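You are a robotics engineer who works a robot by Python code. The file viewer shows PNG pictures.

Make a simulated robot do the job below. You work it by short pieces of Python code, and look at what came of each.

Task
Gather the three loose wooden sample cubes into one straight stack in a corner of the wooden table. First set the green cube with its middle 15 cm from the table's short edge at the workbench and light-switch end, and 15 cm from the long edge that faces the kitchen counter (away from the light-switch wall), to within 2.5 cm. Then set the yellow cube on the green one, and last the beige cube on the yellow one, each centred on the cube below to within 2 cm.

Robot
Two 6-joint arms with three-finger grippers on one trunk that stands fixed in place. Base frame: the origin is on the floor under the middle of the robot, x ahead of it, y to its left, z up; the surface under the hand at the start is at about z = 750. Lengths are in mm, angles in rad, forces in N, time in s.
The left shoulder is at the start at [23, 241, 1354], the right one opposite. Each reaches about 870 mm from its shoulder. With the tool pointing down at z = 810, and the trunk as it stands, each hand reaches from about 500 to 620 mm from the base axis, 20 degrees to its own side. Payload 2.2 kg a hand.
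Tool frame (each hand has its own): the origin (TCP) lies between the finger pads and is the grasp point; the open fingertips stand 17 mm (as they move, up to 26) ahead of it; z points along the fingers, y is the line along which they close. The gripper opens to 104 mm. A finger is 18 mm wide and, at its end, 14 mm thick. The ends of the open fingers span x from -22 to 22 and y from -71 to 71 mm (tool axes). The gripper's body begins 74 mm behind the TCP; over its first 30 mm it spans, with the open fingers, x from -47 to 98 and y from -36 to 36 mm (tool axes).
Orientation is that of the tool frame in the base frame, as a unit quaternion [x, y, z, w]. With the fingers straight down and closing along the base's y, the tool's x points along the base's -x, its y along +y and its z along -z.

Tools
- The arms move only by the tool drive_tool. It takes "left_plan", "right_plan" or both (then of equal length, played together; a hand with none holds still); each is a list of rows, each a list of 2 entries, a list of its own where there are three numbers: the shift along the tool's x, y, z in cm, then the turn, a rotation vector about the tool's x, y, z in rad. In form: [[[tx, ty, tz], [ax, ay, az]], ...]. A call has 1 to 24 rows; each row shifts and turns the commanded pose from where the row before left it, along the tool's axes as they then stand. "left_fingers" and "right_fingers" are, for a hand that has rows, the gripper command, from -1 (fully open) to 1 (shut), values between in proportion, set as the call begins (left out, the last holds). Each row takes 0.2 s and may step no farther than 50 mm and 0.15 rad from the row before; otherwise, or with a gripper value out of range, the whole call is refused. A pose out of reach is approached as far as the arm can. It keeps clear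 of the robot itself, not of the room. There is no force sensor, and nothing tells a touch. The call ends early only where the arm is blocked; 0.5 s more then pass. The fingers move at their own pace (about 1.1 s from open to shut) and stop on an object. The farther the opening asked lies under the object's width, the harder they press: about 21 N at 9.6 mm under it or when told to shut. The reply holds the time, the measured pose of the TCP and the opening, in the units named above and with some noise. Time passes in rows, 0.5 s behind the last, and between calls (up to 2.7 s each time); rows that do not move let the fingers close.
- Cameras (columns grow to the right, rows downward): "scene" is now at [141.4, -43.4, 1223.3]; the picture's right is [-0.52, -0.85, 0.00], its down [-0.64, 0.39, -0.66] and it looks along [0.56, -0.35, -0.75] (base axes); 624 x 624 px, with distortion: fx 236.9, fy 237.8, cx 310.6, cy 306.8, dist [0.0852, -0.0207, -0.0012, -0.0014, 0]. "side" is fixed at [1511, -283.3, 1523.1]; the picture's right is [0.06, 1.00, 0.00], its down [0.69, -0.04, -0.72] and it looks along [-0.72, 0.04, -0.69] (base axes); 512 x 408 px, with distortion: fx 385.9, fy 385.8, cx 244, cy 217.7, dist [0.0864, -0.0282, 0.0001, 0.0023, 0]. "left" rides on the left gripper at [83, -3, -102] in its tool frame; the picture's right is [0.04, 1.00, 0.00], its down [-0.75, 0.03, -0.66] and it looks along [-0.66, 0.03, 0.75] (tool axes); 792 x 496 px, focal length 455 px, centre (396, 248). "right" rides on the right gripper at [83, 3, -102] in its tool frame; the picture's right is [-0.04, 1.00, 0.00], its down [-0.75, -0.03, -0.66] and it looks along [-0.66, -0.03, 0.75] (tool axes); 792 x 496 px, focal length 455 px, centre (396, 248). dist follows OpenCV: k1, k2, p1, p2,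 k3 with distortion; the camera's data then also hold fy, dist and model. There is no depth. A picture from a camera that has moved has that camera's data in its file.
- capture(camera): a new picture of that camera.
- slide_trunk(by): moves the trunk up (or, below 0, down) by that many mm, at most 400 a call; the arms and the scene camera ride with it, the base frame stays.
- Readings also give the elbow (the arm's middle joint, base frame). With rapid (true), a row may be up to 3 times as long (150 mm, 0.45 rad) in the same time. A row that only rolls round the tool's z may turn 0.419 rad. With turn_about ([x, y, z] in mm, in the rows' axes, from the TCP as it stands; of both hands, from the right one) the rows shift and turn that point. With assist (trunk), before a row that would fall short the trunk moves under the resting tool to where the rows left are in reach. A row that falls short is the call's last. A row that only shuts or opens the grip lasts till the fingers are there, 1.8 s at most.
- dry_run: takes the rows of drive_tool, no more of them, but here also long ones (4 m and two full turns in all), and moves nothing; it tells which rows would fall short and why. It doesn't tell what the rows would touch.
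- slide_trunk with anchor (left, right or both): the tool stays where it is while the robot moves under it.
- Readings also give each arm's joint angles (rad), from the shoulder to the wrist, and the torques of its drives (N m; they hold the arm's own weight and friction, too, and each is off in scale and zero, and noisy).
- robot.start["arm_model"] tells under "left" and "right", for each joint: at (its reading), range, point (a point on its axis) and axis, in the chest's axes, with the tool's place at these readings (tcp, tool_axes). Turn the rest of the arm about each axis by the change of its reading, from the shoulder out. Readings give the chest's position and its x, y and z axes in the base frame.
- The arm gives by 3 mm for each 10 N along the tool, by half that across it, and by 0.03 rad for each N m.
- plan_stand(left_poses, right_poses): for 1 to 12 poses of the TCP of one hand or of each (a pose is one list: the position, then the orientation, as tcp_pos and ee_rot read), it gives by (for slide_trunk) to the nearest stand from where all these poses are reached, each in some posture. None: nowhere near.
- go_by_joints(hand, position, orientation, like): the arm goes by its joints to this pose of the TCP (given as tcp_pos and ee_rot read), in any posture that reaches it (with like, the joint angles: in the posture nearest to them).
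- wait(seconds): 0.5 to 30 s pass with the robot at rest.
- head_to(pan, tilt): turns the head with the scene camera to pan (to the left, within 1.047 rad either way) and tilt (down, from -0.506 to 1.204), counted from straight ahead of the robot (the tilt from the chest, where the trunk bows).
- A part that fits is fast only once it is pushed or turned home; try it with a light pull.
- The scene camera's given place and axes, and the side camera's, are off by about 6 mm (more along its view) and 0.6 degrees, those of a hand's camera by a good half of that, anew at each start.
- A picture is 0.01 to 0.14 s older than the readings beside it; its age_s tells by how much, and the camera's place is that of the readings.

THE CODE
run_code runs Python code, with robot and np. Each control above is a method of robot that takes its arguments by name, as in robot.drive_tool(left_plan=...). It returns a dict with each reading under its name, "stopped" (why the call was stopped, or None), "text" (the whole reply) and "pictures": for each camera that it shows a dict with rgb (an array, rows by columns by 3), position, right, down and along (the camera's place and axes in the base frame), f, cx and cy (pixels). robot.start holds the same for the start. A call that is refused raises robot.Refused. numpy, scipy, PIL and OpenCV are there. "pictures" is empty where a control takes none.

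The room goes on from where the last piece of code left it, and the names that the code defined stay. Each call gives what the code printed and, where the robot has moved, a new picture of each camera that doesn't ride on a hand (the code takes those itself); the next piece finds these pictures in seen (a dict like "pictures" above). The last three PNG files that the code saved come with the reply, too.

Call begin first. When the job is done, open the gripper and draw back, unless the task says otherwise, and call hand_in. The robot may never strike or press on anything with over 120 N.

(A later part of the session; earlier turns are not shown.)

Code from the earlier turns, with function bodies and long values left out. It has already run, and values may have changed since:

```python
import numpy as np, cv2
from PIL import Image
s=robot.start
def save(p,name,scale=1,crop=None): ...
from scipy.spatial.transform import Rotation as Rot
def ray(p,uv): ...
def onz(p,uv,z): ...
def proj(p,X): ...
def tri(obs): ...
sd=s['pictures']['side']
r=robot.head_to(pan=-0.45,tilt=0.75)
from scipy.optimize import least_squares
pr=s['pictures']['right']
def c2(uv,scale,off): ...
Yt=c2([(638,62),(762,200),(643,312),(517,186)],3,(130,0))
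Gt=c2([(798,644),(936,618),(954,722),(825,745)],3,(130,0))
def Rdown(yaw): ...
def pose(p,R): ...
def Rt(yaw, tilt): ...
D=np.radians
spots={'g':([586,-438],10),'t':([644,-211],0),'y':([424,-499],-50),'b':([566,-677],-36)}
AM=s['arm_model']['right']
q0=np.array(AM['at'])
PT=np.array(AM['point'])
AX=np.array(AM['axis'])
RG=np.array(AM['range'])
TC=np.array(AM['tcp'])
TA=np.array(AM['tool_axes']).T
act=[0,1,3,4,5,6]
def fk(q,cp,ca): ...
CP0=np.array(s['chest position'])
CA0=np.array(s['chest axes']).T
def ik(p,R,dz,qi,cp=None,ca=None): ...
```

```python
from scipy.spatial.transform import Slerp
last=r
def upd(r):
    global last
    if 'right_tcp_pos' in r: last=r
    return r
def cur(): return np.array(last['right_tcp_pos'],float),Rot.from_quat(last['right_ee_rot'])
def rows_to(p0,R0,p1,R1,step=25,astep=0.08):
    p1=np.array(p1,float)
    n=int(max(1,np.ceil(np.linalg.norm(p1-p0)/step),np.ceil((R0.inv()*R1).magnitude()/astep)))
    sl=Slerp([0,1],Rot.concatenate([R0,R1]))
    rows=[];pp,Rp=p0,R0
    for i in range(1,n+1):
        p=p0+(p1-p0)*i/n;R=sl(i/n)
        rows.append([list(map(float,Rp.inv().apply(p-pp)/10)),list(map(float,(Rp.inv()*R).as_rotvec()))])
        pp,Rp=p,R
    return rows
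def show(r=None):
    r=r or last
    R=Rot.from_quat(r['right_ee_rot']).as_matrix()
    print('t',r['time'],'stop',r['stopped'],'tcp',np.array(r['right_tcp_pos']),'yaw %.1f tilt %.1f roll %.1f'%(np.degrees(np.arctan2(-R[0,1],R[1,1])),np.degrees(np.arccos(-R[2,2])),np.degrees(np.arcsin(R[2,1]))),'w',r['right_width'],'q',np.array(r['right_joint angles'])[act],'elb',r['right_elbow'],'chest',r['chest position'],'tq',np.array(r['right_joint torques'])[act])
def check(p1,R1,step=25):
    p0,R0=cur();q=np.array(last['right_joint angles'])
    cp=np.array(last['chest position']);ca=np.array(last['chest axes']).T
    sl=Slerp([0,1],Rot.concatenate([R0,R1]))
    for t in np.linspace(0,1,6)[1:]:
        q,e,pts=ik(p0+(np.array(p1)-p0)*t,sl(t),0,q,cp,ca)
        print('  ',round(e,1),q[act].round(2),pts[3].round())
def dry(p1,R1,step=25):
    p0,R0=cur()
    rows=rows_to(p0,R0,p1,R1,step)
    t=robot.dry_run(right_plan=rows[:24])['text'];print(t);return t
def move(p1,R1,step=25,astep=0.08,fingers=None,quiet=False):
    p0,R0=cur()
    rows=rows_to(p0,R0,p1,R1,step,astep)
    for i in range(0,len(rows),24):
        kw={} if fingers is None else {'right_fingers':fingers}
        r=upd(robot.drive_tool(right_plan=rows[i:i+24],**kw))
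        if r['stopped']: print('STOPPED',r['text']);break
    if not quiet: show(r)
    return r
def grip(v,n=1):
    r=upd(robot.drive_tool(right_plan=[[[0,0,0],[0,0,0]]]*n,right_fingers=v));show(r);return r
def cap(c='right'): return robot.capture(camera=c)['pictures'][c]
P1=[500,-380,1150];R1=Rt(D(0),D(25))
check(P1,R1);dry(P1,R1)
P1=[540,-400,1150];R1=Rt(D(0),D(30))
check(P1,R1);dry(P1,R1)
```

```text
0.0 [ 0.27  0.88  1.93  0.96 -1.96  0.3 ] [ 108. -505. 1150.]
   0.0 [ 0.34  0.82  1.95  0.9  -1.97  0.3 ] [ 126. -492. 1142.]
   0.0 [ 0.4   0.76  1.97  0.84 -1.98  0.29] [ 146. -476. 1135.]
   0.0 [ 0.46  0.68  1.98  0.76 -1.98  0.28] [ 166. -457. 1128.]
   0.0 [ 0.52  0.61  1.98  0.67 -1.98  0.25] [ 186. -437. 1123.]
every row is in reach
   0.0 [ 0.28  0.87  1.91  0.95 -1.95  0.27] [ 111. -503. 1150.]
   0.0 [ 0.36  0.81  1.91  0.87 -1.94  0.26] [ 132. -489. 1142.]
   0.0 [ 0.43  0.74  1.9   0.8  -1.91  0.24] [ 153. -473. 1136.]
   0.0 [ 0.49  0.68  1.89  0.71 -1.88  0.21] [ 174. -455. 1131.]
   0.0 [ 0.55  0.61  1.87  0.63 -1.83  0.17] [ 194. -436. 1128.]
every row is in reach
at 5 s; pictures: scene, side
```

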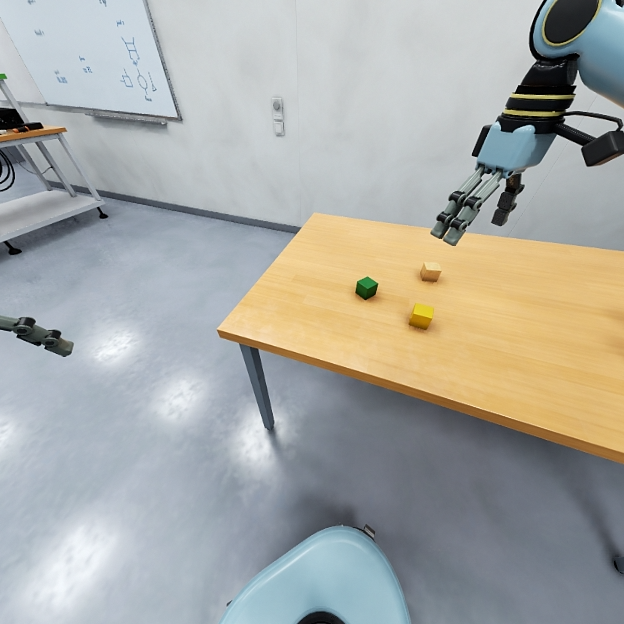

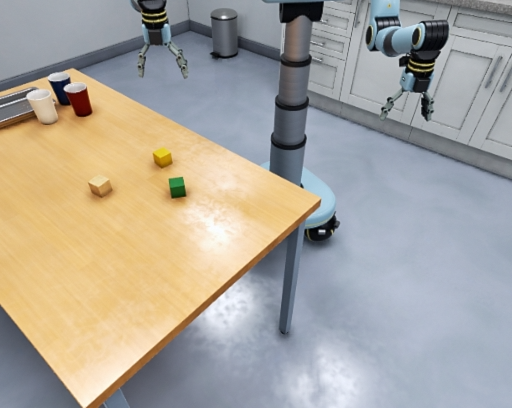

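```python
P1=[450,-220,1000];R1=Rt(D(25),D(8))
check(P1,R1);t=dry(P1,R1)
if 'every row' in t:
    move(P1,R1,step=35)
    pc1=cap();save(pc1,'a.png',1.5)
```

```text
5.1 [ 0.23  0.77  1.96  0.88 -2.01  0.22] [ 105. -478. 1119.]
   15.2 [ 0.23  0.62  2.    0.76 -2.01  0.13] [ 112. -440. 1088.]
   23.4 [ 0.23  0.44  2.02  0.59 -2.01 -0.01] [ 119. -388. 1058.]
   26.6 [ 0.24  0.22  2.01  0.35 -2.01 -0.19] [ 128. -316. 1035.]
   20.0 [ 0.27 -0.03  1.96  0.04 -2.01 -0.41] [ 139. -231. 1030.]
right hand would fall short: row 2, 3, 4, 5, 6, 7, 8, 9, 10 (row 2: joint 5 at its end (1 is at the shoulder); short by 14.0 mm and 0.017 rad; the last pose is in reach with the trunk moved by 50.0 mm; with assist the robot looks for a place from which the rows are in reach)
at 5 s; pictures: scene, side
```

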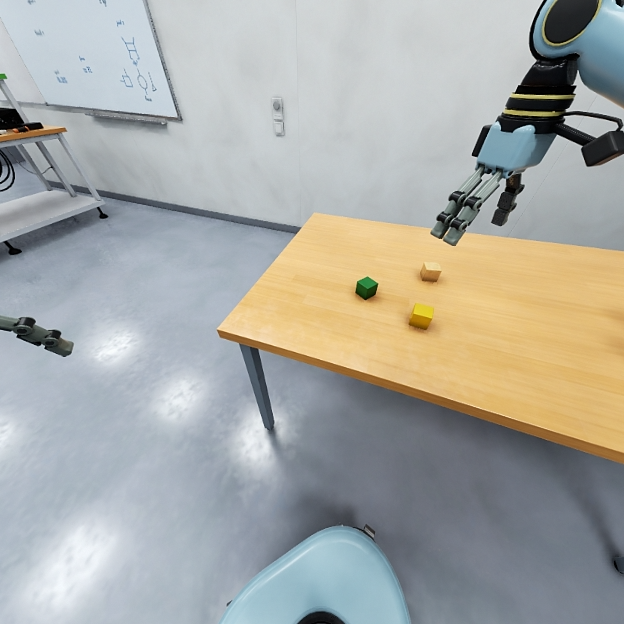

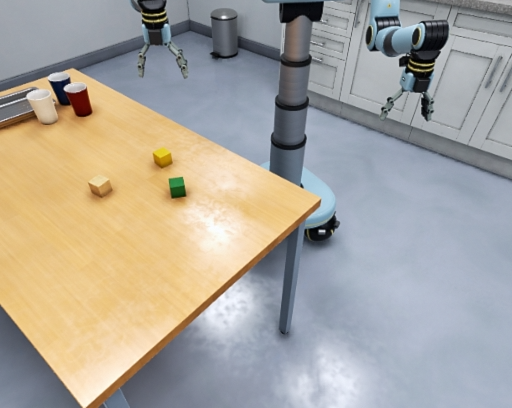

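```python
P1=[500,-220,950];R1=Rt(D(30),D(10))
check(P1,R1);t=dry(P1,R1)
if 'every row' in t:
    move(P1,R1,step=30)
    pc1=cap();save(pc1,'a.png',1.5)
```

```text
4.0 [ 0.25  0.72  1.91  0.82 -2.01  0.15] [ 113. -466. 1110.]
   9.2 [ 0.27  0.52  1.9   0.63 -2.01 -0.  ] [ 128. -412. 1075.]
   7.1 [ 0.31  0.31  1.85  0.4  -2.01 -0.19] [ 147. -346. 1051.]
   0.0 [ 0.35  0.13  1.77  0.21 -1.98 -0.36] [ 164. -285. 1043.]
   0.0 [ 0.37 -0.01  1.68  0.08 -1.88 -0.49] [ 171. -238. 1044.]
right hand would fall short: row 3, 5, 7 (row 3: joint 5 at its end (1 is at the shoulder); short by 25.0 mm and 0.052 rad; another posture of the arm reaches the last pose; with assist the robot looks for a place from which the rows are in reach)
at 5 s; pictures: scene, side
```

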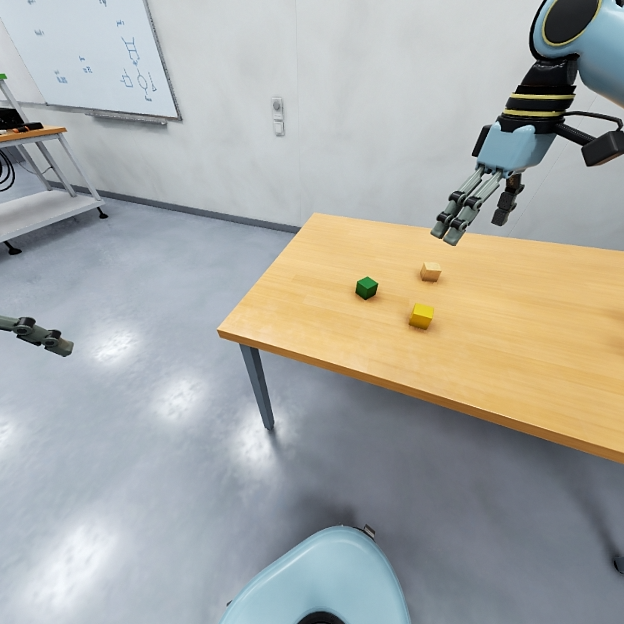

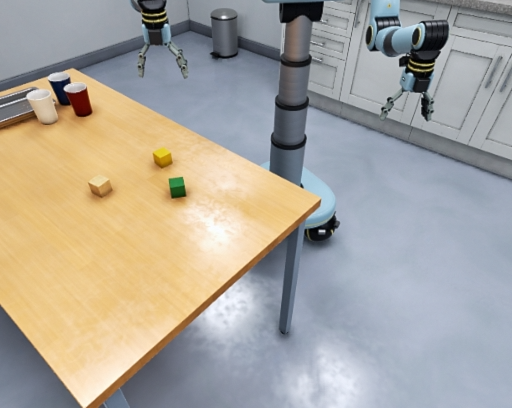

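```python
P0=[440,-480,960];R0=Rt(D(-35),D(5))
check(P0,R0);t=dry(P0,R0)
if 'every row' in t:
    move(P0,R0,step=30)
    pb1=cap();save(pb1,'b.png',1.5)
    check(P1,R1);t=dry(P1,R1)
    if 'every row' in t:
        move(P1,R1,step=30)
        pc1=cap();save(pc1,'a.png',1.5)
```

```text
0.0 [ 0.21  0.88  1.85  0.93 -1.93  0.35] [  95. -505. 1145.]
   0.0 [ 0.21  0.83  1.8   0.86 -1.9   0.42] [  98. -494. 1134.]
   0.0 [ 0.22  0.79  1.75  0.79 -1.86  0.49] [ 103. -483. 1123.]
   0.0 [ 0.23  0.74  1.69  0.72 -1.82  0.56] [ 108. -472. 1114.]
   0.0 [ 0.25  0.7   1.63  0.65 -1.78  0.64] [ 113. -461. 1106.]
every row is in reach
t 7.3 stop None tcp [ 439.  -481.3  959.9] yaw -34.9 tilt 5.2 roll -0.1 w 104.1 q [ 0.243  0.702  1.635  0.653 -1.782  0.639] elb [110.1, -464.2, 1105.1] chest [2.5, 0.4, 1354.2] tq [10.84 11.8   7.76  0.25  0.33  0.13]
   0.0 [ 0.26  0.57  1.69  0.55 -1.83  0.44] [ 123. -427. 1083.]
   0.0 [ 0.29  0.43  1.73  0.44 -1.87  0.22] [ 137. -383. 1062.]
   0.0 [ 0.31  0.28  1.74  0.31 -1.89 -0.01] [ 149. -335. 1048.]
   0.0 [ 0.34  0.13  1.72  0.19 -1.9  -0.25] [ 161. -286. 1042.]
   0.0 [ 0.37 -0.01  1.68  0.08 -1.88 -0.49] [ 171. -238. 1044.]
every row is in reach
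t 10.8 stop None tcp [ 502.1 -218.3  951. ] yaw 29.9 tilt 10.1 roll 0.1 w 104.1 q [ 0.372 -0.009  1.677  0.086 -1.885 -0.487] elb [174.3, -236.9, 1042.6] chest [2.8, 0.3, 1354.2] tq [13.12 -1.24  8.84  0.28  0.23  0.08]
at 11 s; pictures: scene, side, b.png, a.png
```

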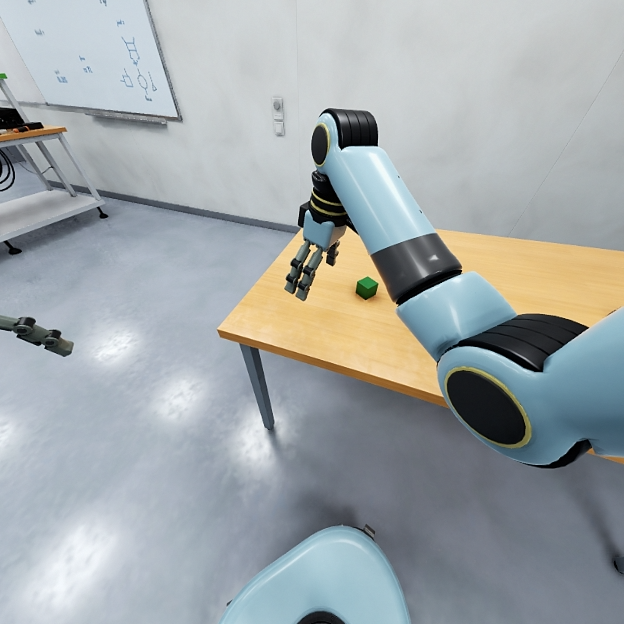

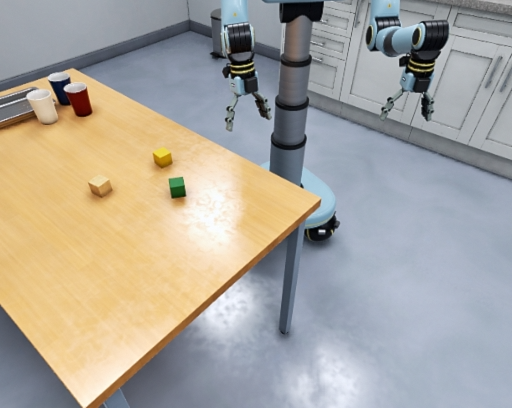

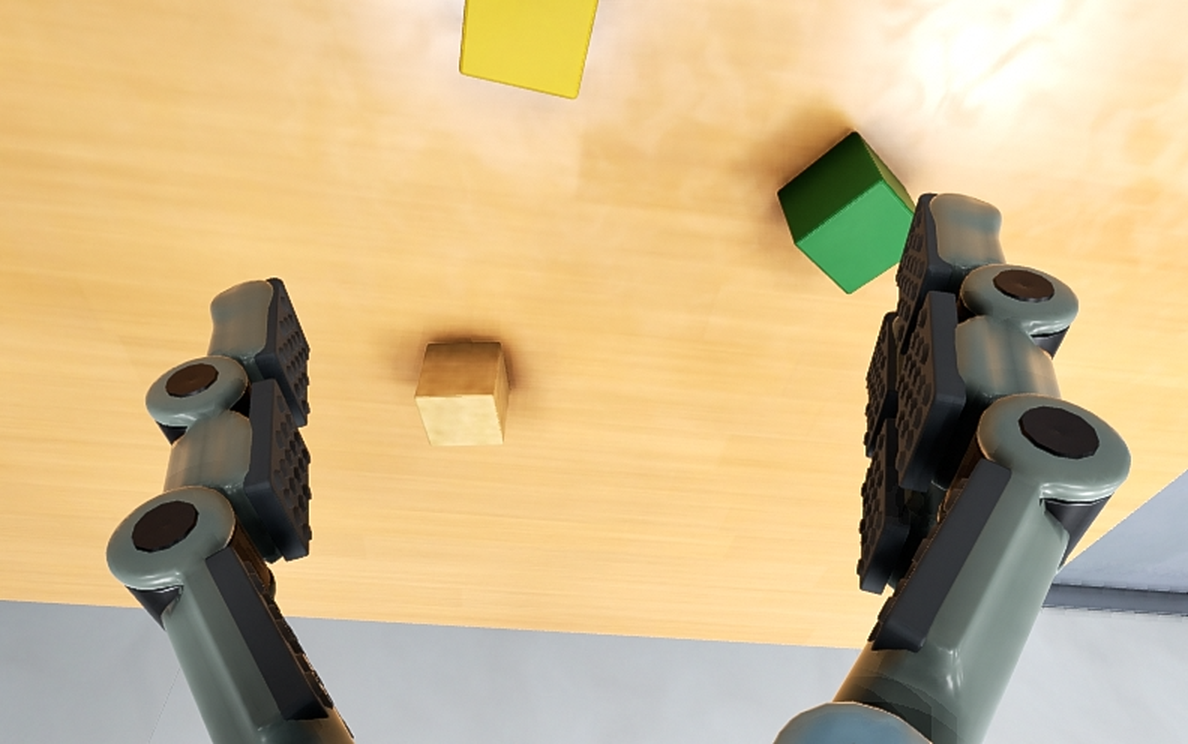

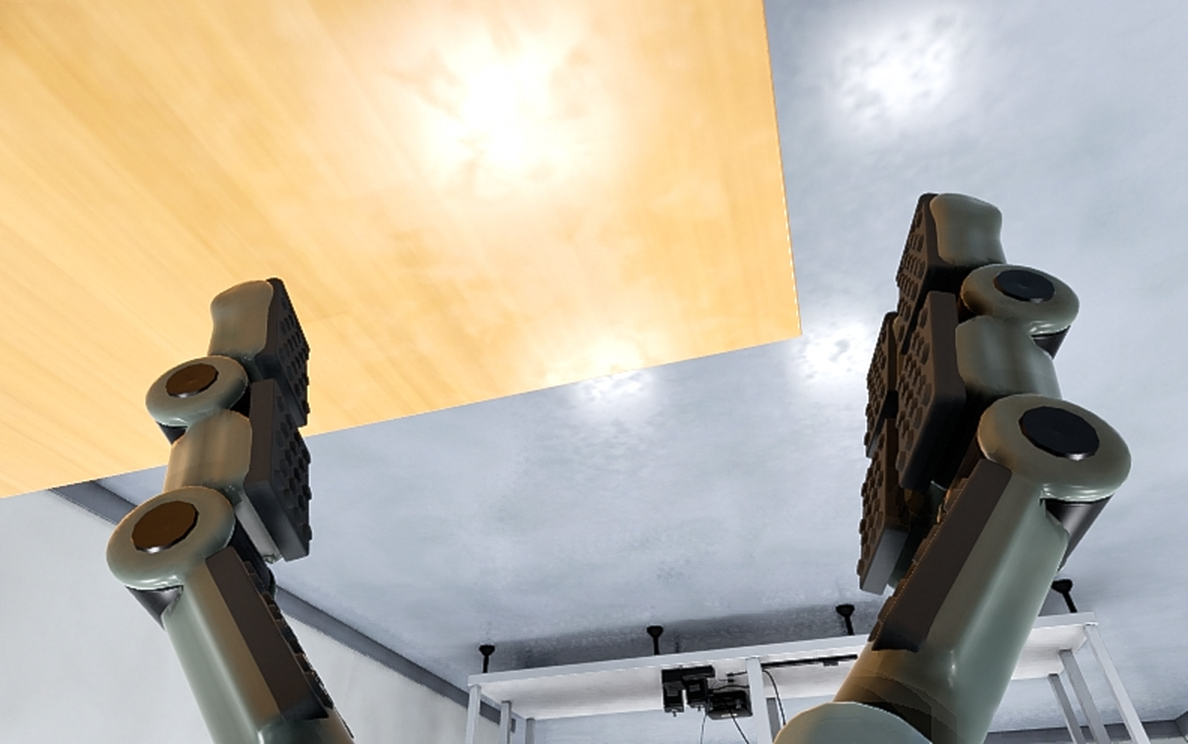

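```python
E=onz(pc1,c2([(763,0),(801,335),(310,436),(0,498)],1.5,(0,0)),750);print(E)
print(np.degrees(np.arctan2(*(E[0]-E[1])[1::-1])),np.degrees(np.arctan2(*(E[2]-E[1])[1::-1])),np.degrees(np.arctan2(*(E[3]-E[1])[1::-1])))
pl=s['pictures']['left']
print('left cam',onz(pl,c2([(118,258),(0,189),(0,412)],1.3,(0,0)),750))
print(tri([(pl,c2((118,258),1.3,(0,0))),(pc1,c2((801,335),1.5,(0,0)))]))
Bt=c2([(416,395),(493,394),(505,444),(430,445)],1.5,(0,0))
X=onz(pb1,Bt,795);e=np.roll(X,-1,0)-X
print('beige',X.mean(0),np.linalg.norm(e,axis=1),np.degrees(np.arctan2(e[:,1],e[:,0])),X)
print(onz(pb1,c2([(427,343),(500,342)],1.5,(0,0)),750))
print('green',onz(pb1,c2([(795,244),(881,178),(848,294)],1.5,(0,0)),795),onz(pb1,c2([(777,192),(855,130)],1.5,(0,0)),750))
print('yellow',onz(pb1,c2([(459,73),(577,100)],1.5,(0,0)),795))
print(tri([(pb1,c2((459,73),1.5,(0,0))),(pr,Yt[3])]),tri([(pb1,c2((577,100),1.5,(0,0))),(pr,Yt[2])]))
print(tri([(pb1,c2((795,244),1.5,(0,0))),(pr,Gt[0])]),tri([(pb1,c2((848,294),1.5,(0,0))),(pr,Gt[3])]))
```

```text
[[ 486.201 -148.453  750.   ]
 [ 635.105    0.119  750.   ]
 [ 891.731 -253.853  750.   ]
 [1108.419 -471.55   750.   ]]
-135.0637736574172 -44.702113755306385 -44.90027771173958
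left cam [[ 634.066    6.755  750.   ]
 [ 589.639  -40.109  750.   ]
 [ 782.577 -139.954  750.   ]]
(array([637.504,   3.472, 746.103]), [np.float64(0.4857335157913727), np.float64(0.4857335157913918)])
beige [ 567.09  -676.319  795.   ] [43.794 46.099 46.326 46.168] [  53.615  -34.34  -126.274  142.515] [[ 535.426 -680.422  795.   ]
 [ 561.404 -645.166  795.   ]
 [ 599.469 -671.17   795.   ]
 [ 572.06  -708.518  795.   ]]
[[ 536.196 -683.16   750.   ]
 [ 562.911 -646.922  750.   ]]
green [[ 570.658 -464.086  795.   ]
 [ 561.628 -420.384  795.   ]
 [ 613.82  -456.45   795.   ]] [[ 571.195 -464.193  750.   ]
 [ 563.378 -420.095  750.   ]]
yellow [[ 421.974 -530.345  795.   ]
 [ 457.067 -501.556  795.   ]]
(array([ 421.928, -530.969,  792.422]), [np.float64(0.6767530098777808), np.float64(0.6767530098777944)]) (array([ 458.547, -503.07 ,  788.434]), [np.float64(0.8299183911544156), np.float64(0.8299183911542727)])
(array([ 568.897, -464.161,  795.696]), [np.float64(0.9915882457347581), np.float64(0.9915882457347057)]) (array([ 610.754, -456.491,  797.282]), [np.float64(0.7456817386860645), np.float64(0.7456817386858496)])
at 11 s; pictures: none, as the robot has not moved
```

```python
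TGT=np.array([638.,-210.])
P1=[560,-400,1140];R1=Rt(D(5),D(28))
check(P1,R1);t=dry(P1,R1)
if 'every row' in t:
    move(P1,R1,step=30)
    r=upd(robot.slide_trunk(by=-120));print(r['text'])
```

```text
0.0 [ 0.41  0.1   1.73  0.21 -1.91 -0.38] [ 183. -276. 1052.]
   0.0 [ 0.45  0.22  1.77  0.33 -1.91 -0.26] [ 193. -317. 1065.]
   0.0 [ 0.5   0.34  1.79  0.44 -1.9  -0.15] [ 201. -357. 1083.]
   0.0 [ 0.55  0.46  1.78  0.54 -1.87 -0.05] [ 206. -393. 1106.]
   0.0 [ 0.61  0.56  1.75  0.62 -1.83  0.03] [ 211. -423. 1131.]
every row is in reach
t 13.3 stop None tcp [ 560.1 -402.  1141.9] yaw 5.3 tilt 27.9 roll 0.1 w 104.1 q [ 0.609  0.565  1.751  0.63  -1.829  0.031] elb [212.8, -424.3, 1131.0] chest [2.9, 0.6, 1354.2] tq [14.08  6.81  7.47  0.12  0.82  0.13]
time: 15.3
left_tcp_pos: [501.3, 240.2, 825.1]
left_ee_rot: [-0.001, 1.0, 0.0, 0.0]
left_width: 104.3
left_joint angles: [0.468, 0.0, 0.0, 1.576, 0.0, -1.998, 0.0]
left_joint torques: [16.76, -0.61, -0.52, 8.27, -0.21, 0.44, 0.06]
left_elbow: [202.5, 240.6, 933.9]
right_tcp_pos: [558.7, -400.6, 1021.9]
right_ee_rot: [-0.046, 0.969, 0.012, 0.241]
right_width: 104.1
right_joint angles: [0.616, 0.586, 0.0, 1.784, 0.654, -1.829, 0.052]
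right_joint torques: [14.08, 7.11, -1.29, 6.39, 0.11, 0.99, 0.1]
right_elbow: [213.7, -429.1, 1011.4]
trunk travel left (down, up): [-426.0, 316.0]
chest position: [11.9, 0.1, 1234.2]
chest axes: [[0.9991, 0.0, -0.0435], [0.0, 1.0, 0.0001], [0.0435, -0.0001, 0.9991]]
head pan, tilt: [-0.449, 0.75]
at 15 s; pictures: scene, side
```

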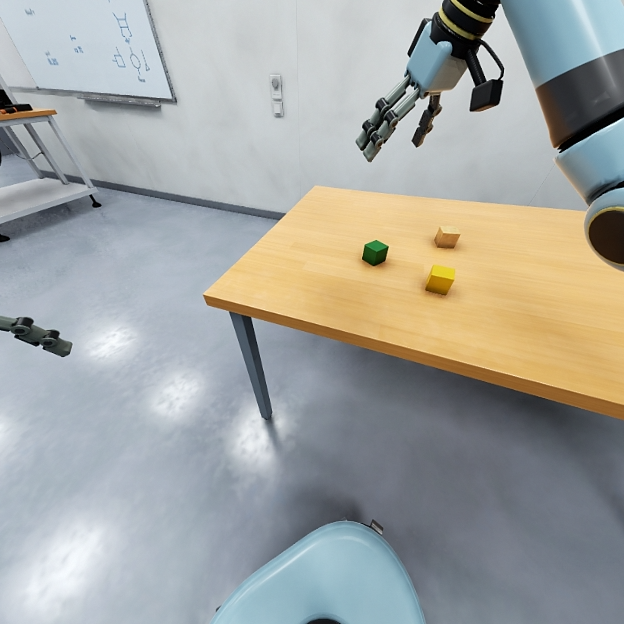

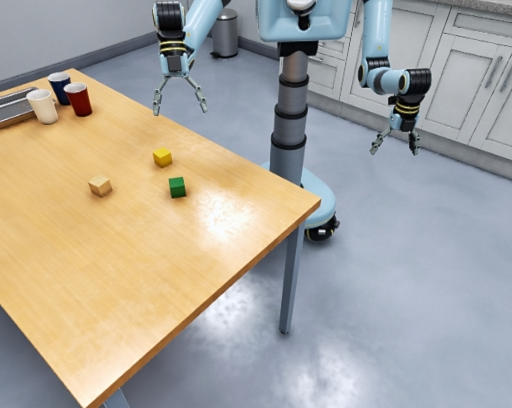

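```python
r=upd(robot.slide_trunk(by=-100));print(r['text'])
cp=np.array(last['chest position']);ca=np.array(last['chest axes']).T
spots={'g':([587,-438],10),'t':([638,-210],0),'y':([424.5,-499],-50),'b':([567.5,-677],-36)}
for tl in (15,20,25):
    print('tilt',tl)
    for nm,z in (('g',786),('g',880),('y',786),('y',900),('t',786),('t',950),('b',786),('b',900)):
        xy,yw=spots[nm]
        q,e,pts=ik(np.array(xy+[z]),Rt(D(yw),D(tl)),0,q0,cp,ca)
        print('  ',nm,z,round(e,1),q[act].round(2),pts[3].round())
```

```text
time: 17.1
left_tcp_pos: [497.7, 241.5, 715.2]
left_ee_rot: [-0.001, 1.0, 0.0, -0.008]
left_width: 104.3
left_joint angles: [0.476, 0.002, 0.0, 1.616, 0.005, -2.011, 0.002]
left_joint torques: [15.85, -1.23, -0.31, 8.48, -0.27, 0.4, 0.04]
left_elbow: [196.8, 241.6, 822.2]
right_tcp_pos: [559.2, -401.0, 922.0]
right_ee_rot: [-0.046, 0.969, 0.012, 0.242]
right_width: 104.1
right_joint angles: [0.639, 0.628, 0.0, 1.84, 0.7, -1.833, 0.094]
right_joint torques: [13.2, 7.87, -1.43, 6.88, 0.03, 0.81, 0.14]
right_elbow: [212.9, -444.2, 908.2]
trunk travel left (down, up): [-326.0, 416.0]
chest position: [26.3, -0.1, 1134.9]
chest axes: [[0.995, 0.0, -0.0994], [0.0, 1.0, 0.0001], [0.0994, -0.0001, 0.995]]
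head pan, tilt: [-0.449, 0.75]
tilt 15
   g 786 0.0 [ 0.66  0.5   1.38  0.52 -1.71 -0.25] [ 233. -405.  895.]
   g 880 0.0 [ 0.8   0.53  1.47  0.56 -1.92 -0.21] [ 259. -415.  926.]
   y 786 0.0 [ 0.13  0.95  1.92  0.75 -1.69  1.12] [  82. -521.  936.]
   y 900 0.0 [ 0.3   1.15  2.01  1.   -1.85  1.21] [ 104. -554. 1001.]
   t 786 0.0 [ 0.77 -0.07  1.33 -0.06 -1.74  0.02] [ 283. -217.  885.]
   t 950 20.5 [ 1.   -0.08  1.43 -0.08 -2.01  0.01] [ 333. -214.  945.]
   b 786 0.0 [ 0.94  0.73  0.7   0.44 -1.41  0.09] [ 257. -470.  986.]
   b 900 0.0 [ 1.06  0.78  0.86  0.42 -1.67  0.11] [ 263. -483. 1019.]
tilt 20
   g 786 0.0 [ 0.6   0.53  1.45  0.59 -1.62 -0.22] [ 214. -415.  889.]
   g 880 0.0 [ 0.73  0.58  1.54  0.63 -1.83 -0.17] [ 241. -428.  920.]
   y 786 0.0 [ 0.09  0.95  1.97  0.66 -1.65  1.16] [  73. -521.  934.]
   y 900 0.0 [ 0.25  1.18  2.07  0.95 -1.79  1.26] [  95. -559. 1009.]
   t 786 0.0 [ 0.72 -0.07  1.42 -0.07 -1.68  0.01] [ 268. -216.  871.]
   t 950 8.6 [ 0.96 -0.08  1.52 -0.08 -2.01  0.  ] [ 325. -213.  934.]
   b 786 0.0 [ 0.82  0.76  0.86  0.49 -1.37  0.16] [ 233. -477.  966.]
   b 900 0.0 [ 0.95  0.82  1.    0.49 -1.62  0.17] [ 242. -491. 1001.]
tilt 25
   g 786 0.0 [ 0.54  0.57  1.5   0.64 -1.53 -0.2 ] [ 196. -426.  884.]
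   g 880 0.0 [ 0.67  0.62  1.6   0.7  -1.73 -0.13] [ 222. -441.  915.]
   y 786 0.0 [ 0.04  0.94  2.02  0.56 -1.62  1.19] [  65. -519.  931.]
   y 900 0.0 [ 0.19  1.21  2.13  0.87 -1.75  1.31] [  88. -562. 1016.]
   t 786 0.0 [ 0.66 -0.08  1.49 -0.08 -1.61  0.01] [ 253. -214.  859.]
   t 950 0.0 [ 0.92 -0.09  1.6  -0.09 -1.99 -0.  ] [ 317. -212.  923.]
   b 786 0.0 [ 0.71  0.78  0.99  0.53 -1.31  0.23] [ 211. -483.  952.]
   b 900 0.0 [ 0.85  0.85  1.12  0.54 -1.56  0.24] [ 221. -500.  988.]
at 17 s; pictures: scene, side
```

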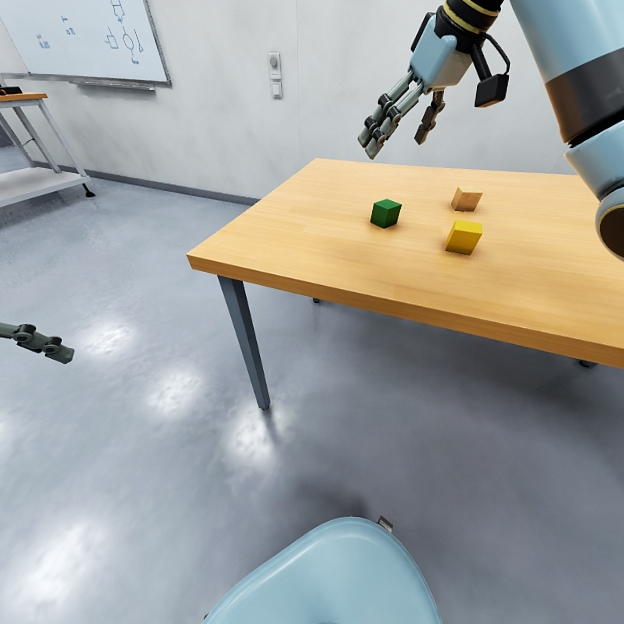

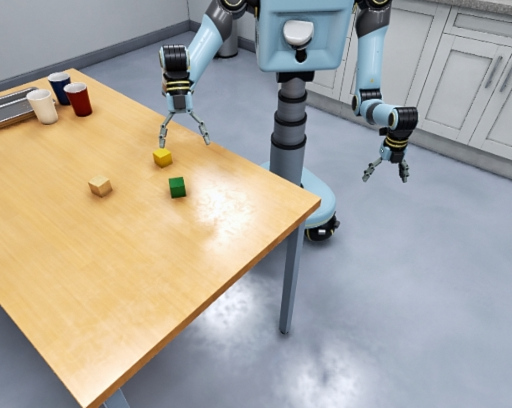

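```python
def grasp_pose(xy,yaw,tilt,zc=772.5,back=14):
    R=Rt(D(yaw),D(tilt));z=R.as_matrix()[:,2]
    return np.array([xy[0],xy[1],zc])-back*z,R,z
def cube_pts(c,yaw,a=45):
    v=np.array([[x,y,z] for z in(-1,1) for x,y in((-1,-1),(-1,1),(1,1),(1,-1))])*a/2
    return Rot.from_euler('z',D(yaw)).apply(v)+c
def overlay(p,cubes,name,scale=1.5,crop=None,pts=()):
    crop=crop or (0,0,p['rgb'].shape[1],p['rgb'].shape[0])
    im=Image.fromarray(p['rgb']).crop(crop)
    im=np.array(im.resize((int(im.width*scale),int(im.height*scale)),Image.LANCZOS))
    f=lambda X:((proj(p,X)-crop[:2]+.5)*scale-.5).round().astype(int)
    for c,yaw in cubes:
        for u in f(cube_pts(np.array(c),yaw)): cv2.circle(im,tuple(map(int,u)),3,(255,0,0),-1)
    for X in pts: cv2.drawMarker(im,tuple(map(int,f(X)[0])),(0,0,255),cv2.MARKER_CROSS,12,1)
    Image.fromarray(im).save(name)
G,RG_,zg=grasp_pose([587,-438],10,15)
P1=G-75*zg
check(P1,RG_);t=dry(P1,RG_)
if 'every row' in t:
    move(P1,RG_,step=20)
    pg=cap();overlay(pg,[([587,-438,772.5],10)],'a.png')
```

```text
0.0 [ 0.64  0.63  1.79  0.7  -1.84  0.04] [ 215. -442.  911.]
   0.0 [ 0.65  0.62  1.73  0.69 -1.85 -0.01] [ 218. -440.  911.]
   0.0 [ 0.66  0.61  1.68  0.67 -1.87 -0.06] [ 222. -437.  911.]
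   0.0 [ 0.68  0.6   1.61  0.65 -1.88 -0.11] [ 226. -434.  912.]
   0.0 [ 0.69  0.59  1.55  0.63 -1.89 -0.17] [ 231. -431.  913.]
every row is in reach
t 18.4 stop None tcp [ 564.8 -442.2  857.1] yaw 9.6 tilt 14.7 roll 0.2 w 104.1 q [ 0.696  0.581  1.545  0.621 -1.894 -0.162] elb [231.1, -428.6, 909.3] chest [26.5, 0.2, 1134.8] tq [14.54  8.2   7.65  0.21  0.38  0.19]
at 19 s; pictures: scene, side, a.png
```

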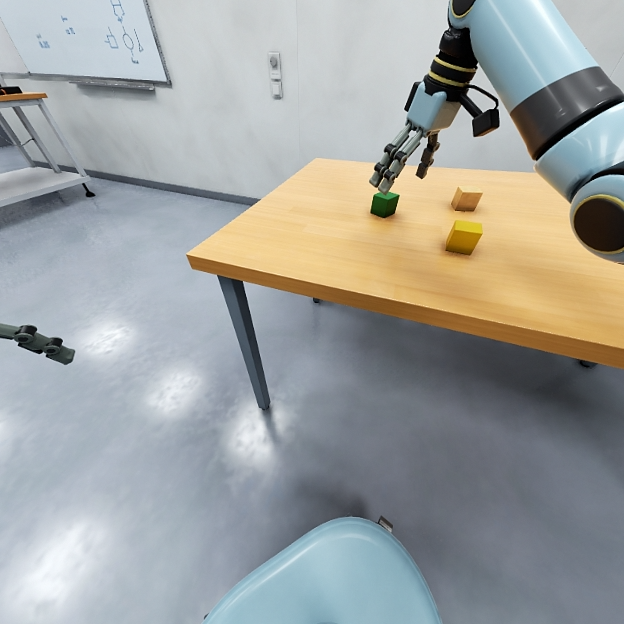

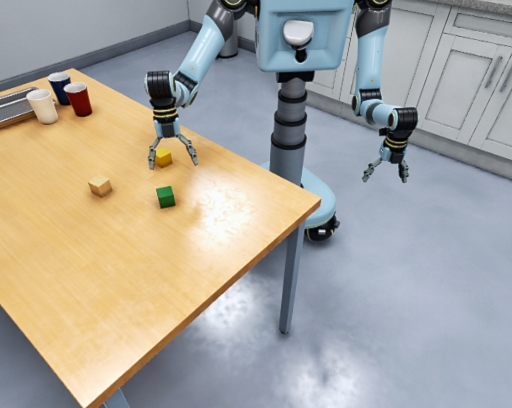

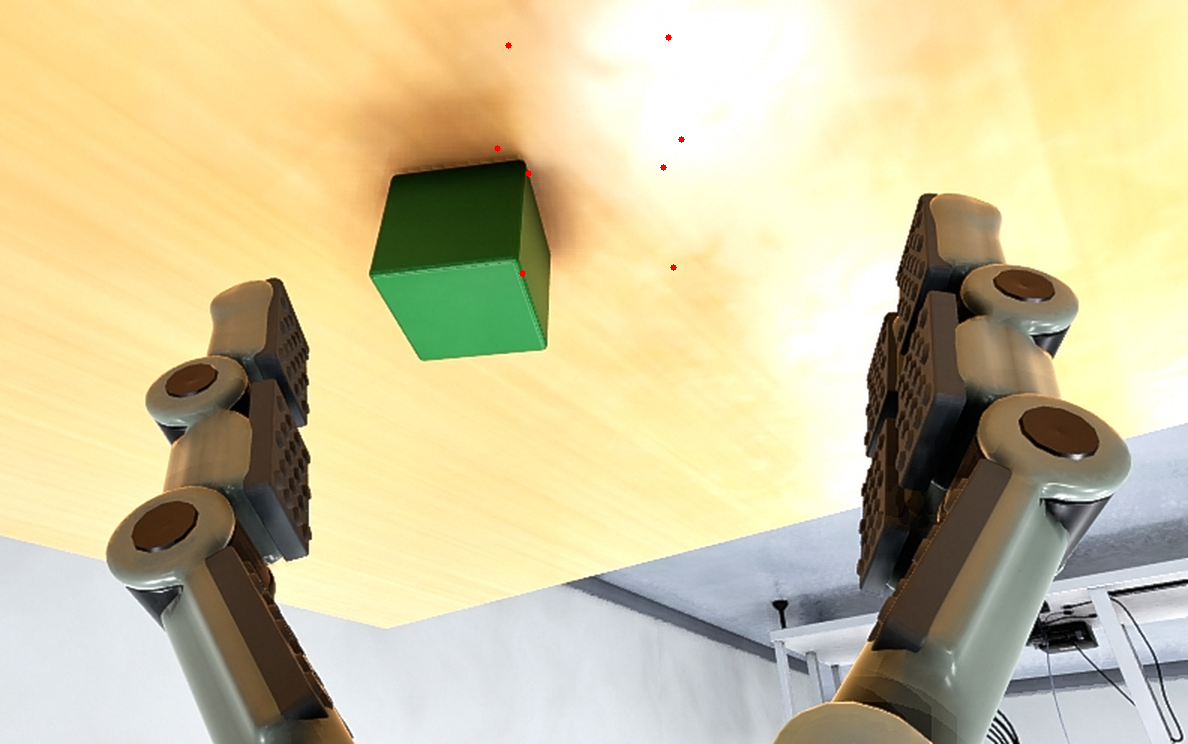

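```python
Gt2=c2([(369,275),(518,258),(548,349),(422,361)],1.5,(0,0))
X=onz(pg,Gt2,795);e=np.roll(X,-1,0)-X
print('green',X.mean(0),np.linalg.norm(e,axis=1),np.degrees(np.arctan2(e[:,1],e[:,0])),X)
print(onz(pg,c2([(392,175),(525,158)],1.5,(0,0)),750))
gxy=X.mean(0)[:2]
upd(robot.wait(seconds=1.5));show()
pg2=cap();overlay(pg2,[([*gxy,772.5],10)],'a.png')
overlay(cap('side'),[([*gxy,772.5],10),([424.5,-499,772.5],-50),([567.5,-677,772.5],-36)],'b.png',4,(50,100,300,260))
```

```text
green [ 634.898 -473.517  795.   ] [45.688 45.423 45.372 45.257] [ 105.855   15.146  -74.352 -164.456] [[ 619.277 -501.491  795.   ]
 [ 606.795 -457.541  795.   ]
 [ 650.64  -445.673  795.   ]
 [ 662.878 -489.363  795.   ]]
[[ 619.3   -501.674  750.   ]
 [ 607.004 -457.633  750.   ]]
t 20.2 stop None tcp [ 564.6 -442.2  857. ] yaw 9.6 tilt 14.8 roll 0.1 w 104.1 q [ 0.696  0.581  1.546  0.62  -1.894 -0.161] elb [231.1, -428.6, 909.3] chest [26.5, 0.0, 1134.7] tq [14.96  8.59  7.59  0.29  0.48  0.16]
at 20 s; pictures: scene, side, a.png, b.png
```

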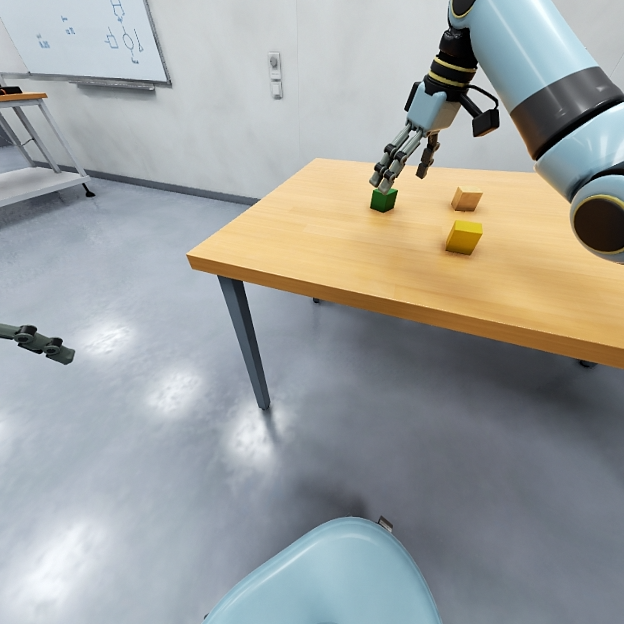

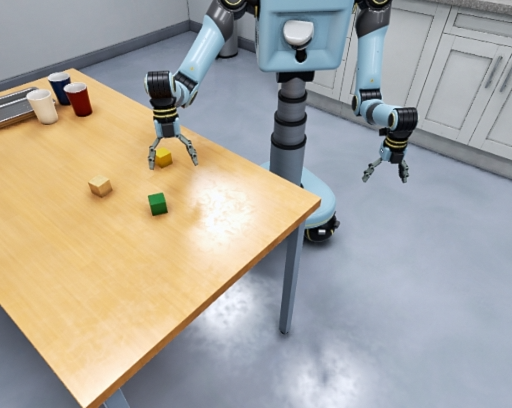

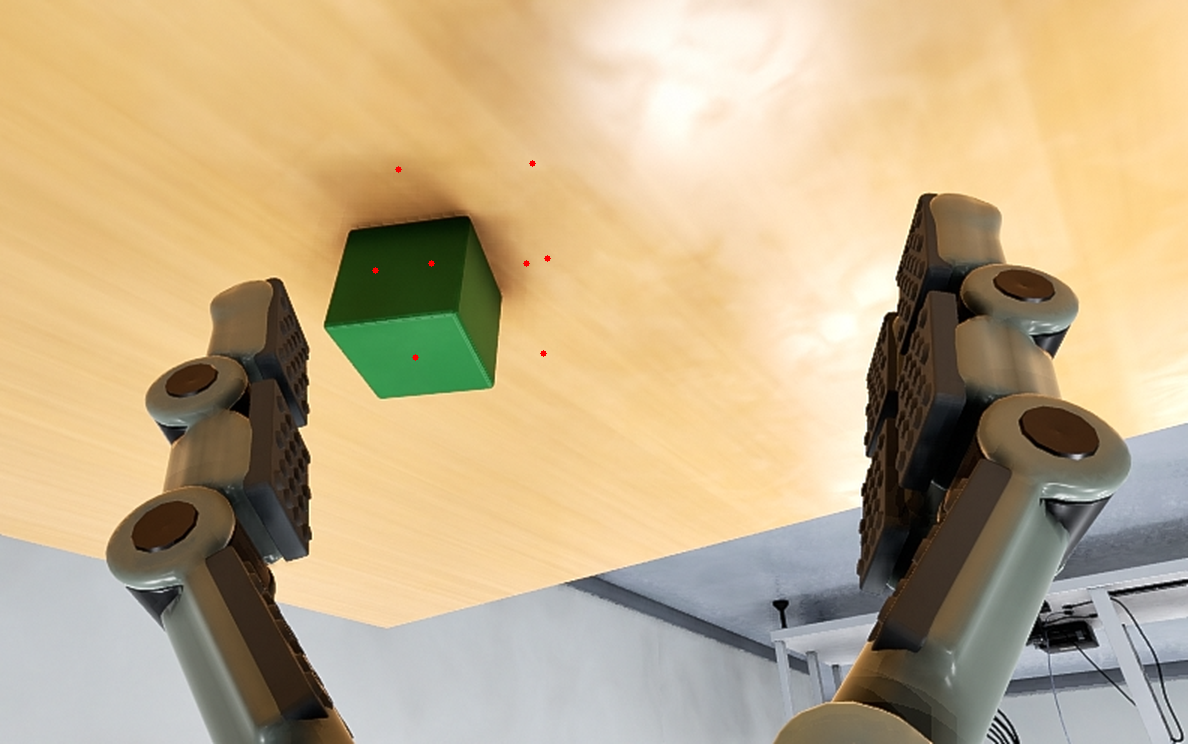

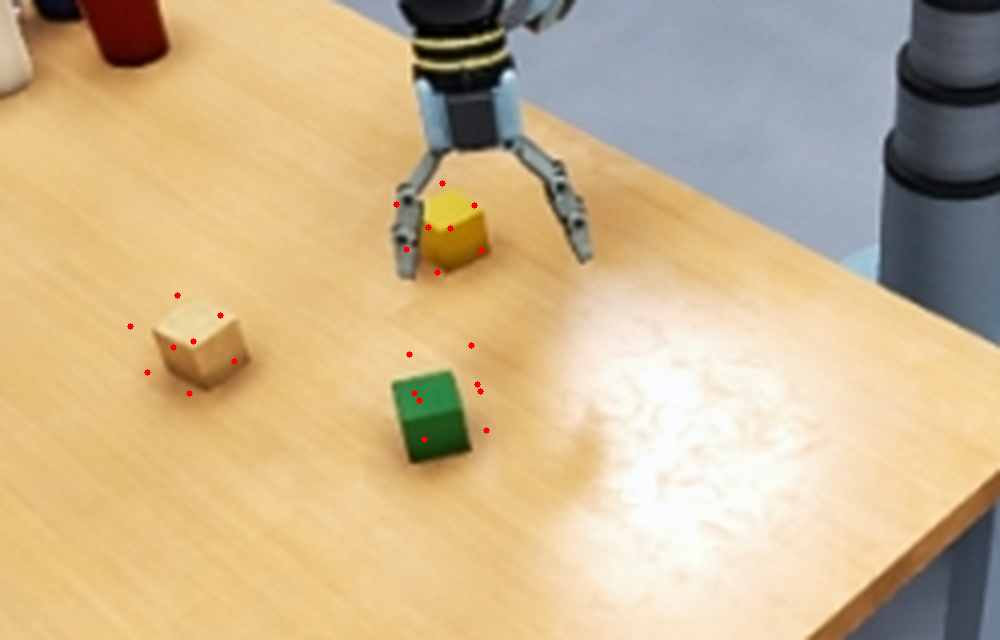

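```python
def mask(p,col):
    h=cv2.cvtColor(p['rgb'],cv2.COLOR_RGB2HSV).astype(int)
    if col=='g': m=(h[...,0]>40)&(h[...,0]<85)&(h[...,1]>110)&(h[...,2]>15)
    m=cv2.morphologyEx(m.astype(np.uint8),cv2.MORPH_OPEN,np.ones((3,3),np.uint8))
    n,l,st,ce=cv2.connectedComponentsWithStats(m)
    i=1+np.argmax(st[1:,4]);return l==i,st[i],ce[i]
print(mask(pg,'g')[1:],mask(pg2,'g')[1:])
for i in range(4):
    upd(robot.wait(seconds=1.0));pg3=cap();print(last['time'],mask(pg3,'g')[1:])
save(pg3,'a.png',3,(150,100,450,330))
```

```text
(array([  247,   110,   118,   130, 11602], dtype=int32), array([304.999, 175.743])) (array([  217,   146,   112,   120, 10220], dtype=int32), array([273.97 , 207.041]))
21.2 (array([  217,   146,   112,   120, 10305], dtype=int32), array([274.316, 206.941]))
22.2 (array([  217,   146,   112,   120, 10228], dtype=int32), array([273.89 , 207.022]))
23.2 (array([  217,   146,   112,   120, 10493], dtype=int32), array([275.033, 206.374]))
24.2 (array([  217,   146,   113,   120, 10443], dtype=int32), array([274.848, 206.554]))
at 24 s; pictures: scene, side, a.png
```

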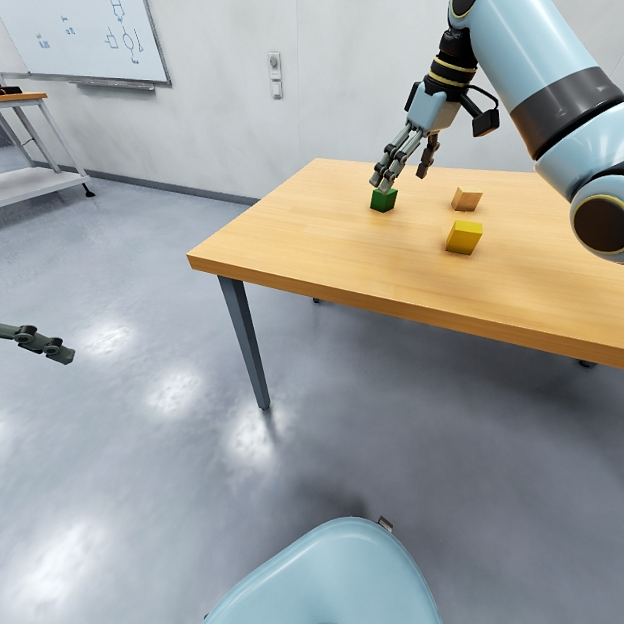

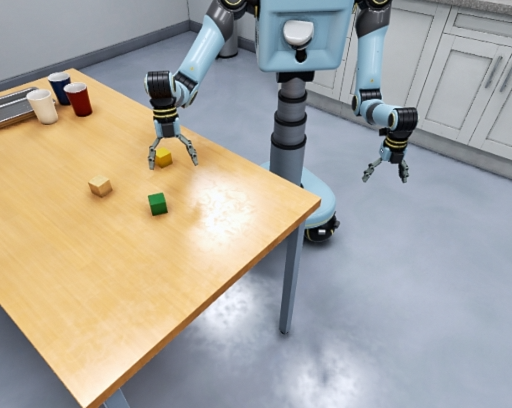

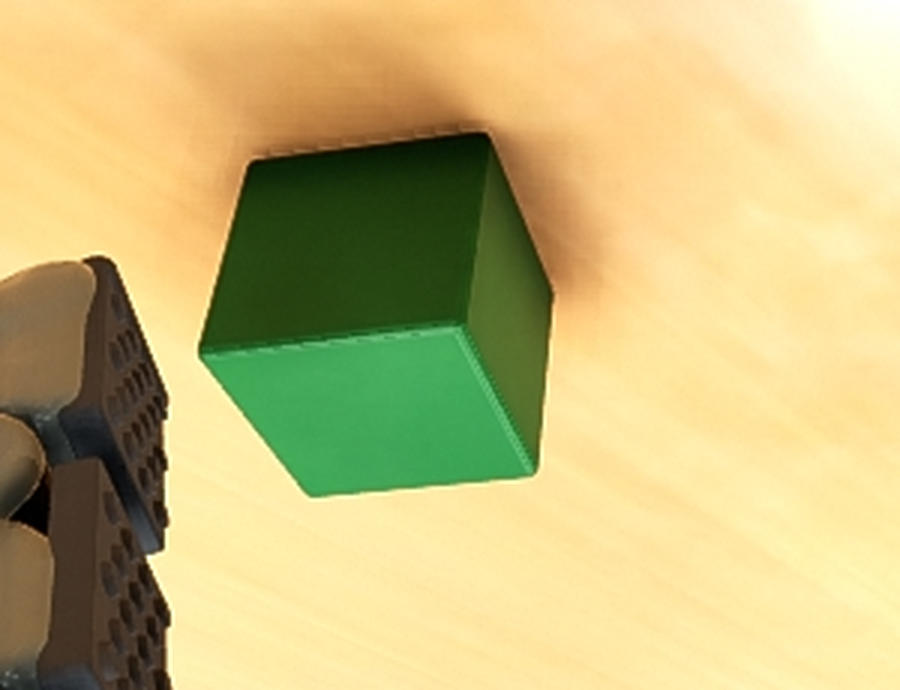

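```python
def fitcube(p,uvs,idx,c0,yaw0,freez=False):
    # idx into cube_pts: 0-3 bottom,4-7 top; (-x,-y),(-x,+y),(+x,+y),(+x,-y)
    def f(x):
        c=np.array([x[0],x[1],x[3] if freez else c0[2]])
        return (proj(p,cube_pts(c,x[2])[idx])-uvs).ravel()
    r=least_squares(f,[c0[0],c0[1],yaw0]+([c0[2]] if freez else []))
    return r.x,np.abs(r.fun).max()
uv=c2([(249,160),(488,130),(554,294),(198,354),(466,323),(538,475),(311,498)],3,(150,100))
x,e=fitcube(pg3,uv,[0,1,2,4,5,6,7],[660,-495,772.5],15);print(x,e,fitcube(pg3,uv,[0,1,2,4,5,6,7],[660,-495,772.5],15,True))
gxy=x[:2];gyaw=x[2]
G,RG_,zg=grasp_pose(gxy,gyaw,18)
q,e,pts=ik(G,RG_,0,np.array(last['right_joint angles']),cp,ca);print(e,q,pts[3])
P1=G-70*zg
check(P1,RG_);t=dry(P1,RG_)
if 'every row' in t:
    move(P1,RG_,step=20)
    upd(robot.wait(seconds=0.5))
    pg=cap();overlay(pg,[([*gxy,772.5],gyaw)],'a.png')
```

```text
[ 661.875 -491.929   15.924] 1.1315424614175527 (array([ 661.627, -491.882,   15.923,  772.709]), np.float64(1.0966923255491565))
3.478068016206096e-13 [ 0.968  0.484  0.     0.828  0.487 -1.487 -0.595] [ 297.345 -400.887  960.391]
   0.0 [ 0.73  0.58  1.46  0.61 -1.85 -0.23] [ 241. -429.  920.]
   0.0 [ 0.78  0.57  1.37  0.6  -1.81 -0.3 ] [ 251. -428.  928.]
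   0.0 [ 0.83  0.57  1.28  0.59 -1.77 -0.37] [ 261. -426.  937.]
   0.0 [ 0.88  0.56  1.17  0.57 -1.73 -0.44] [ 273. -424.  949.]
   0.0 [ 0.94  0.55  1.06  0.55 -1.68 -0.52] [ 285. -421.  962.]
every row is in reach
t 25.7 stop None tcp [ 636.8 -499.4  852.5] yaw 16.2 tilt 17.9 roll 0.0 w 104.1 q [ 0.949  0.552  1.056  0.548 -1.688 -0.52 ] elb [284.1, -418.2, 960.6] chest [26.4, 0.0, 1134.7] tq [16.9   6.89  8.56  0.33  0.51  0.15]
at 26 s; pictures: scene, side, a.png
```

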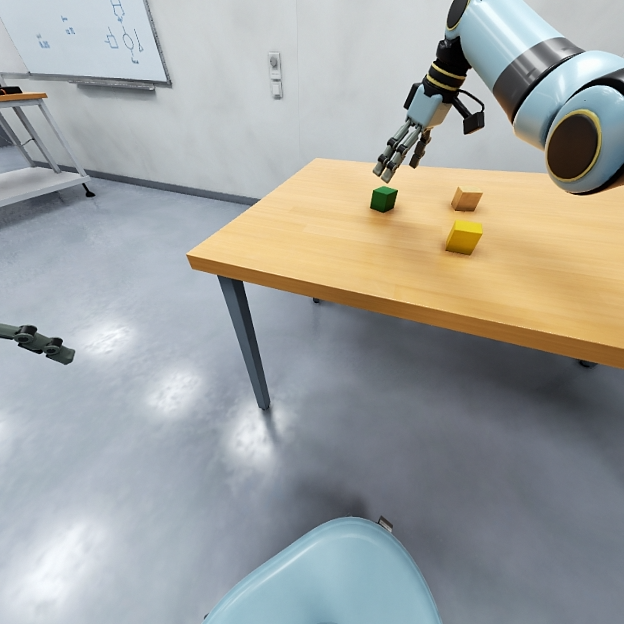

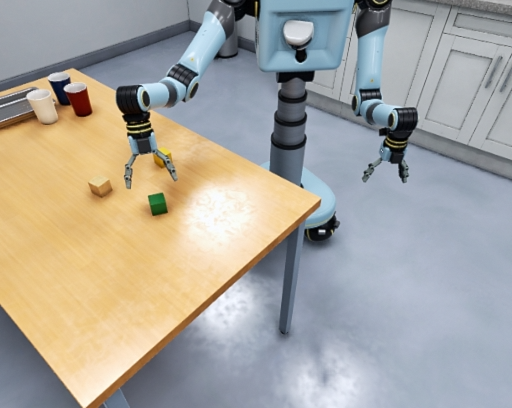

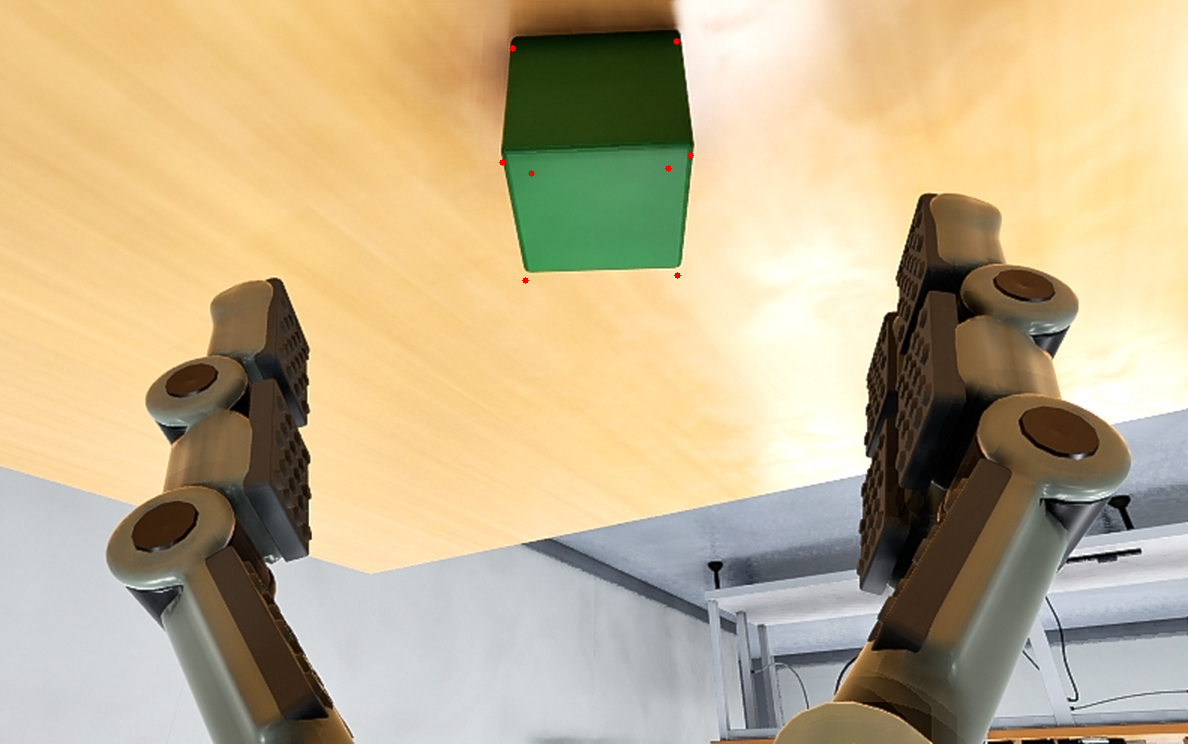

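```python
uv=c2([(511,37),(680,29),(501,154),(694,146),(682,267),(525,272)],1.5,(0,0))
x,e=fitcube(pg,uv,[0,1,4,5,6,7],[*gxy,772.5],gyaw);print(x,e,fitcube(pg,uv,[0,1,4,5,6,7],[*gxy,772.5],gyaw,True))
gxy=x[:2];gyaw=x[2]
G,RG_,zg=grasp_pose(gxy,gyaw,18)
print(G)
move(G,RG_,step=12)
pg=cap();overlay(pg,[([*gxy,772.5],gyaw)],'a.png')
save(cap('scene'),'b.png',4,(300,100,520,270))
```

```text
[ 658.74  -492.229   16.299] 1.2857035589209431 (array([ 657.947, -492.439,   16.301,  773.522]), np.float64(1.4012241550539386))
[ 654.587 -493.443  785.815]
t 28.0 stop None tcp [ 655.  -492.5  786.3] yaw 16.5 tilt 17.9 roll -0.0 w 104.1 q [ 0.955  0.489  0.855  0.494 -1.503 -0.597] elb [294.6, -403.5, 956.5] chest [26.4, 0.0, 1134.8] tq [18.31  7.32  9.04  0.49  0.39  0.16]
at 28 s; pictures: scene, side, a.png, b.png
```

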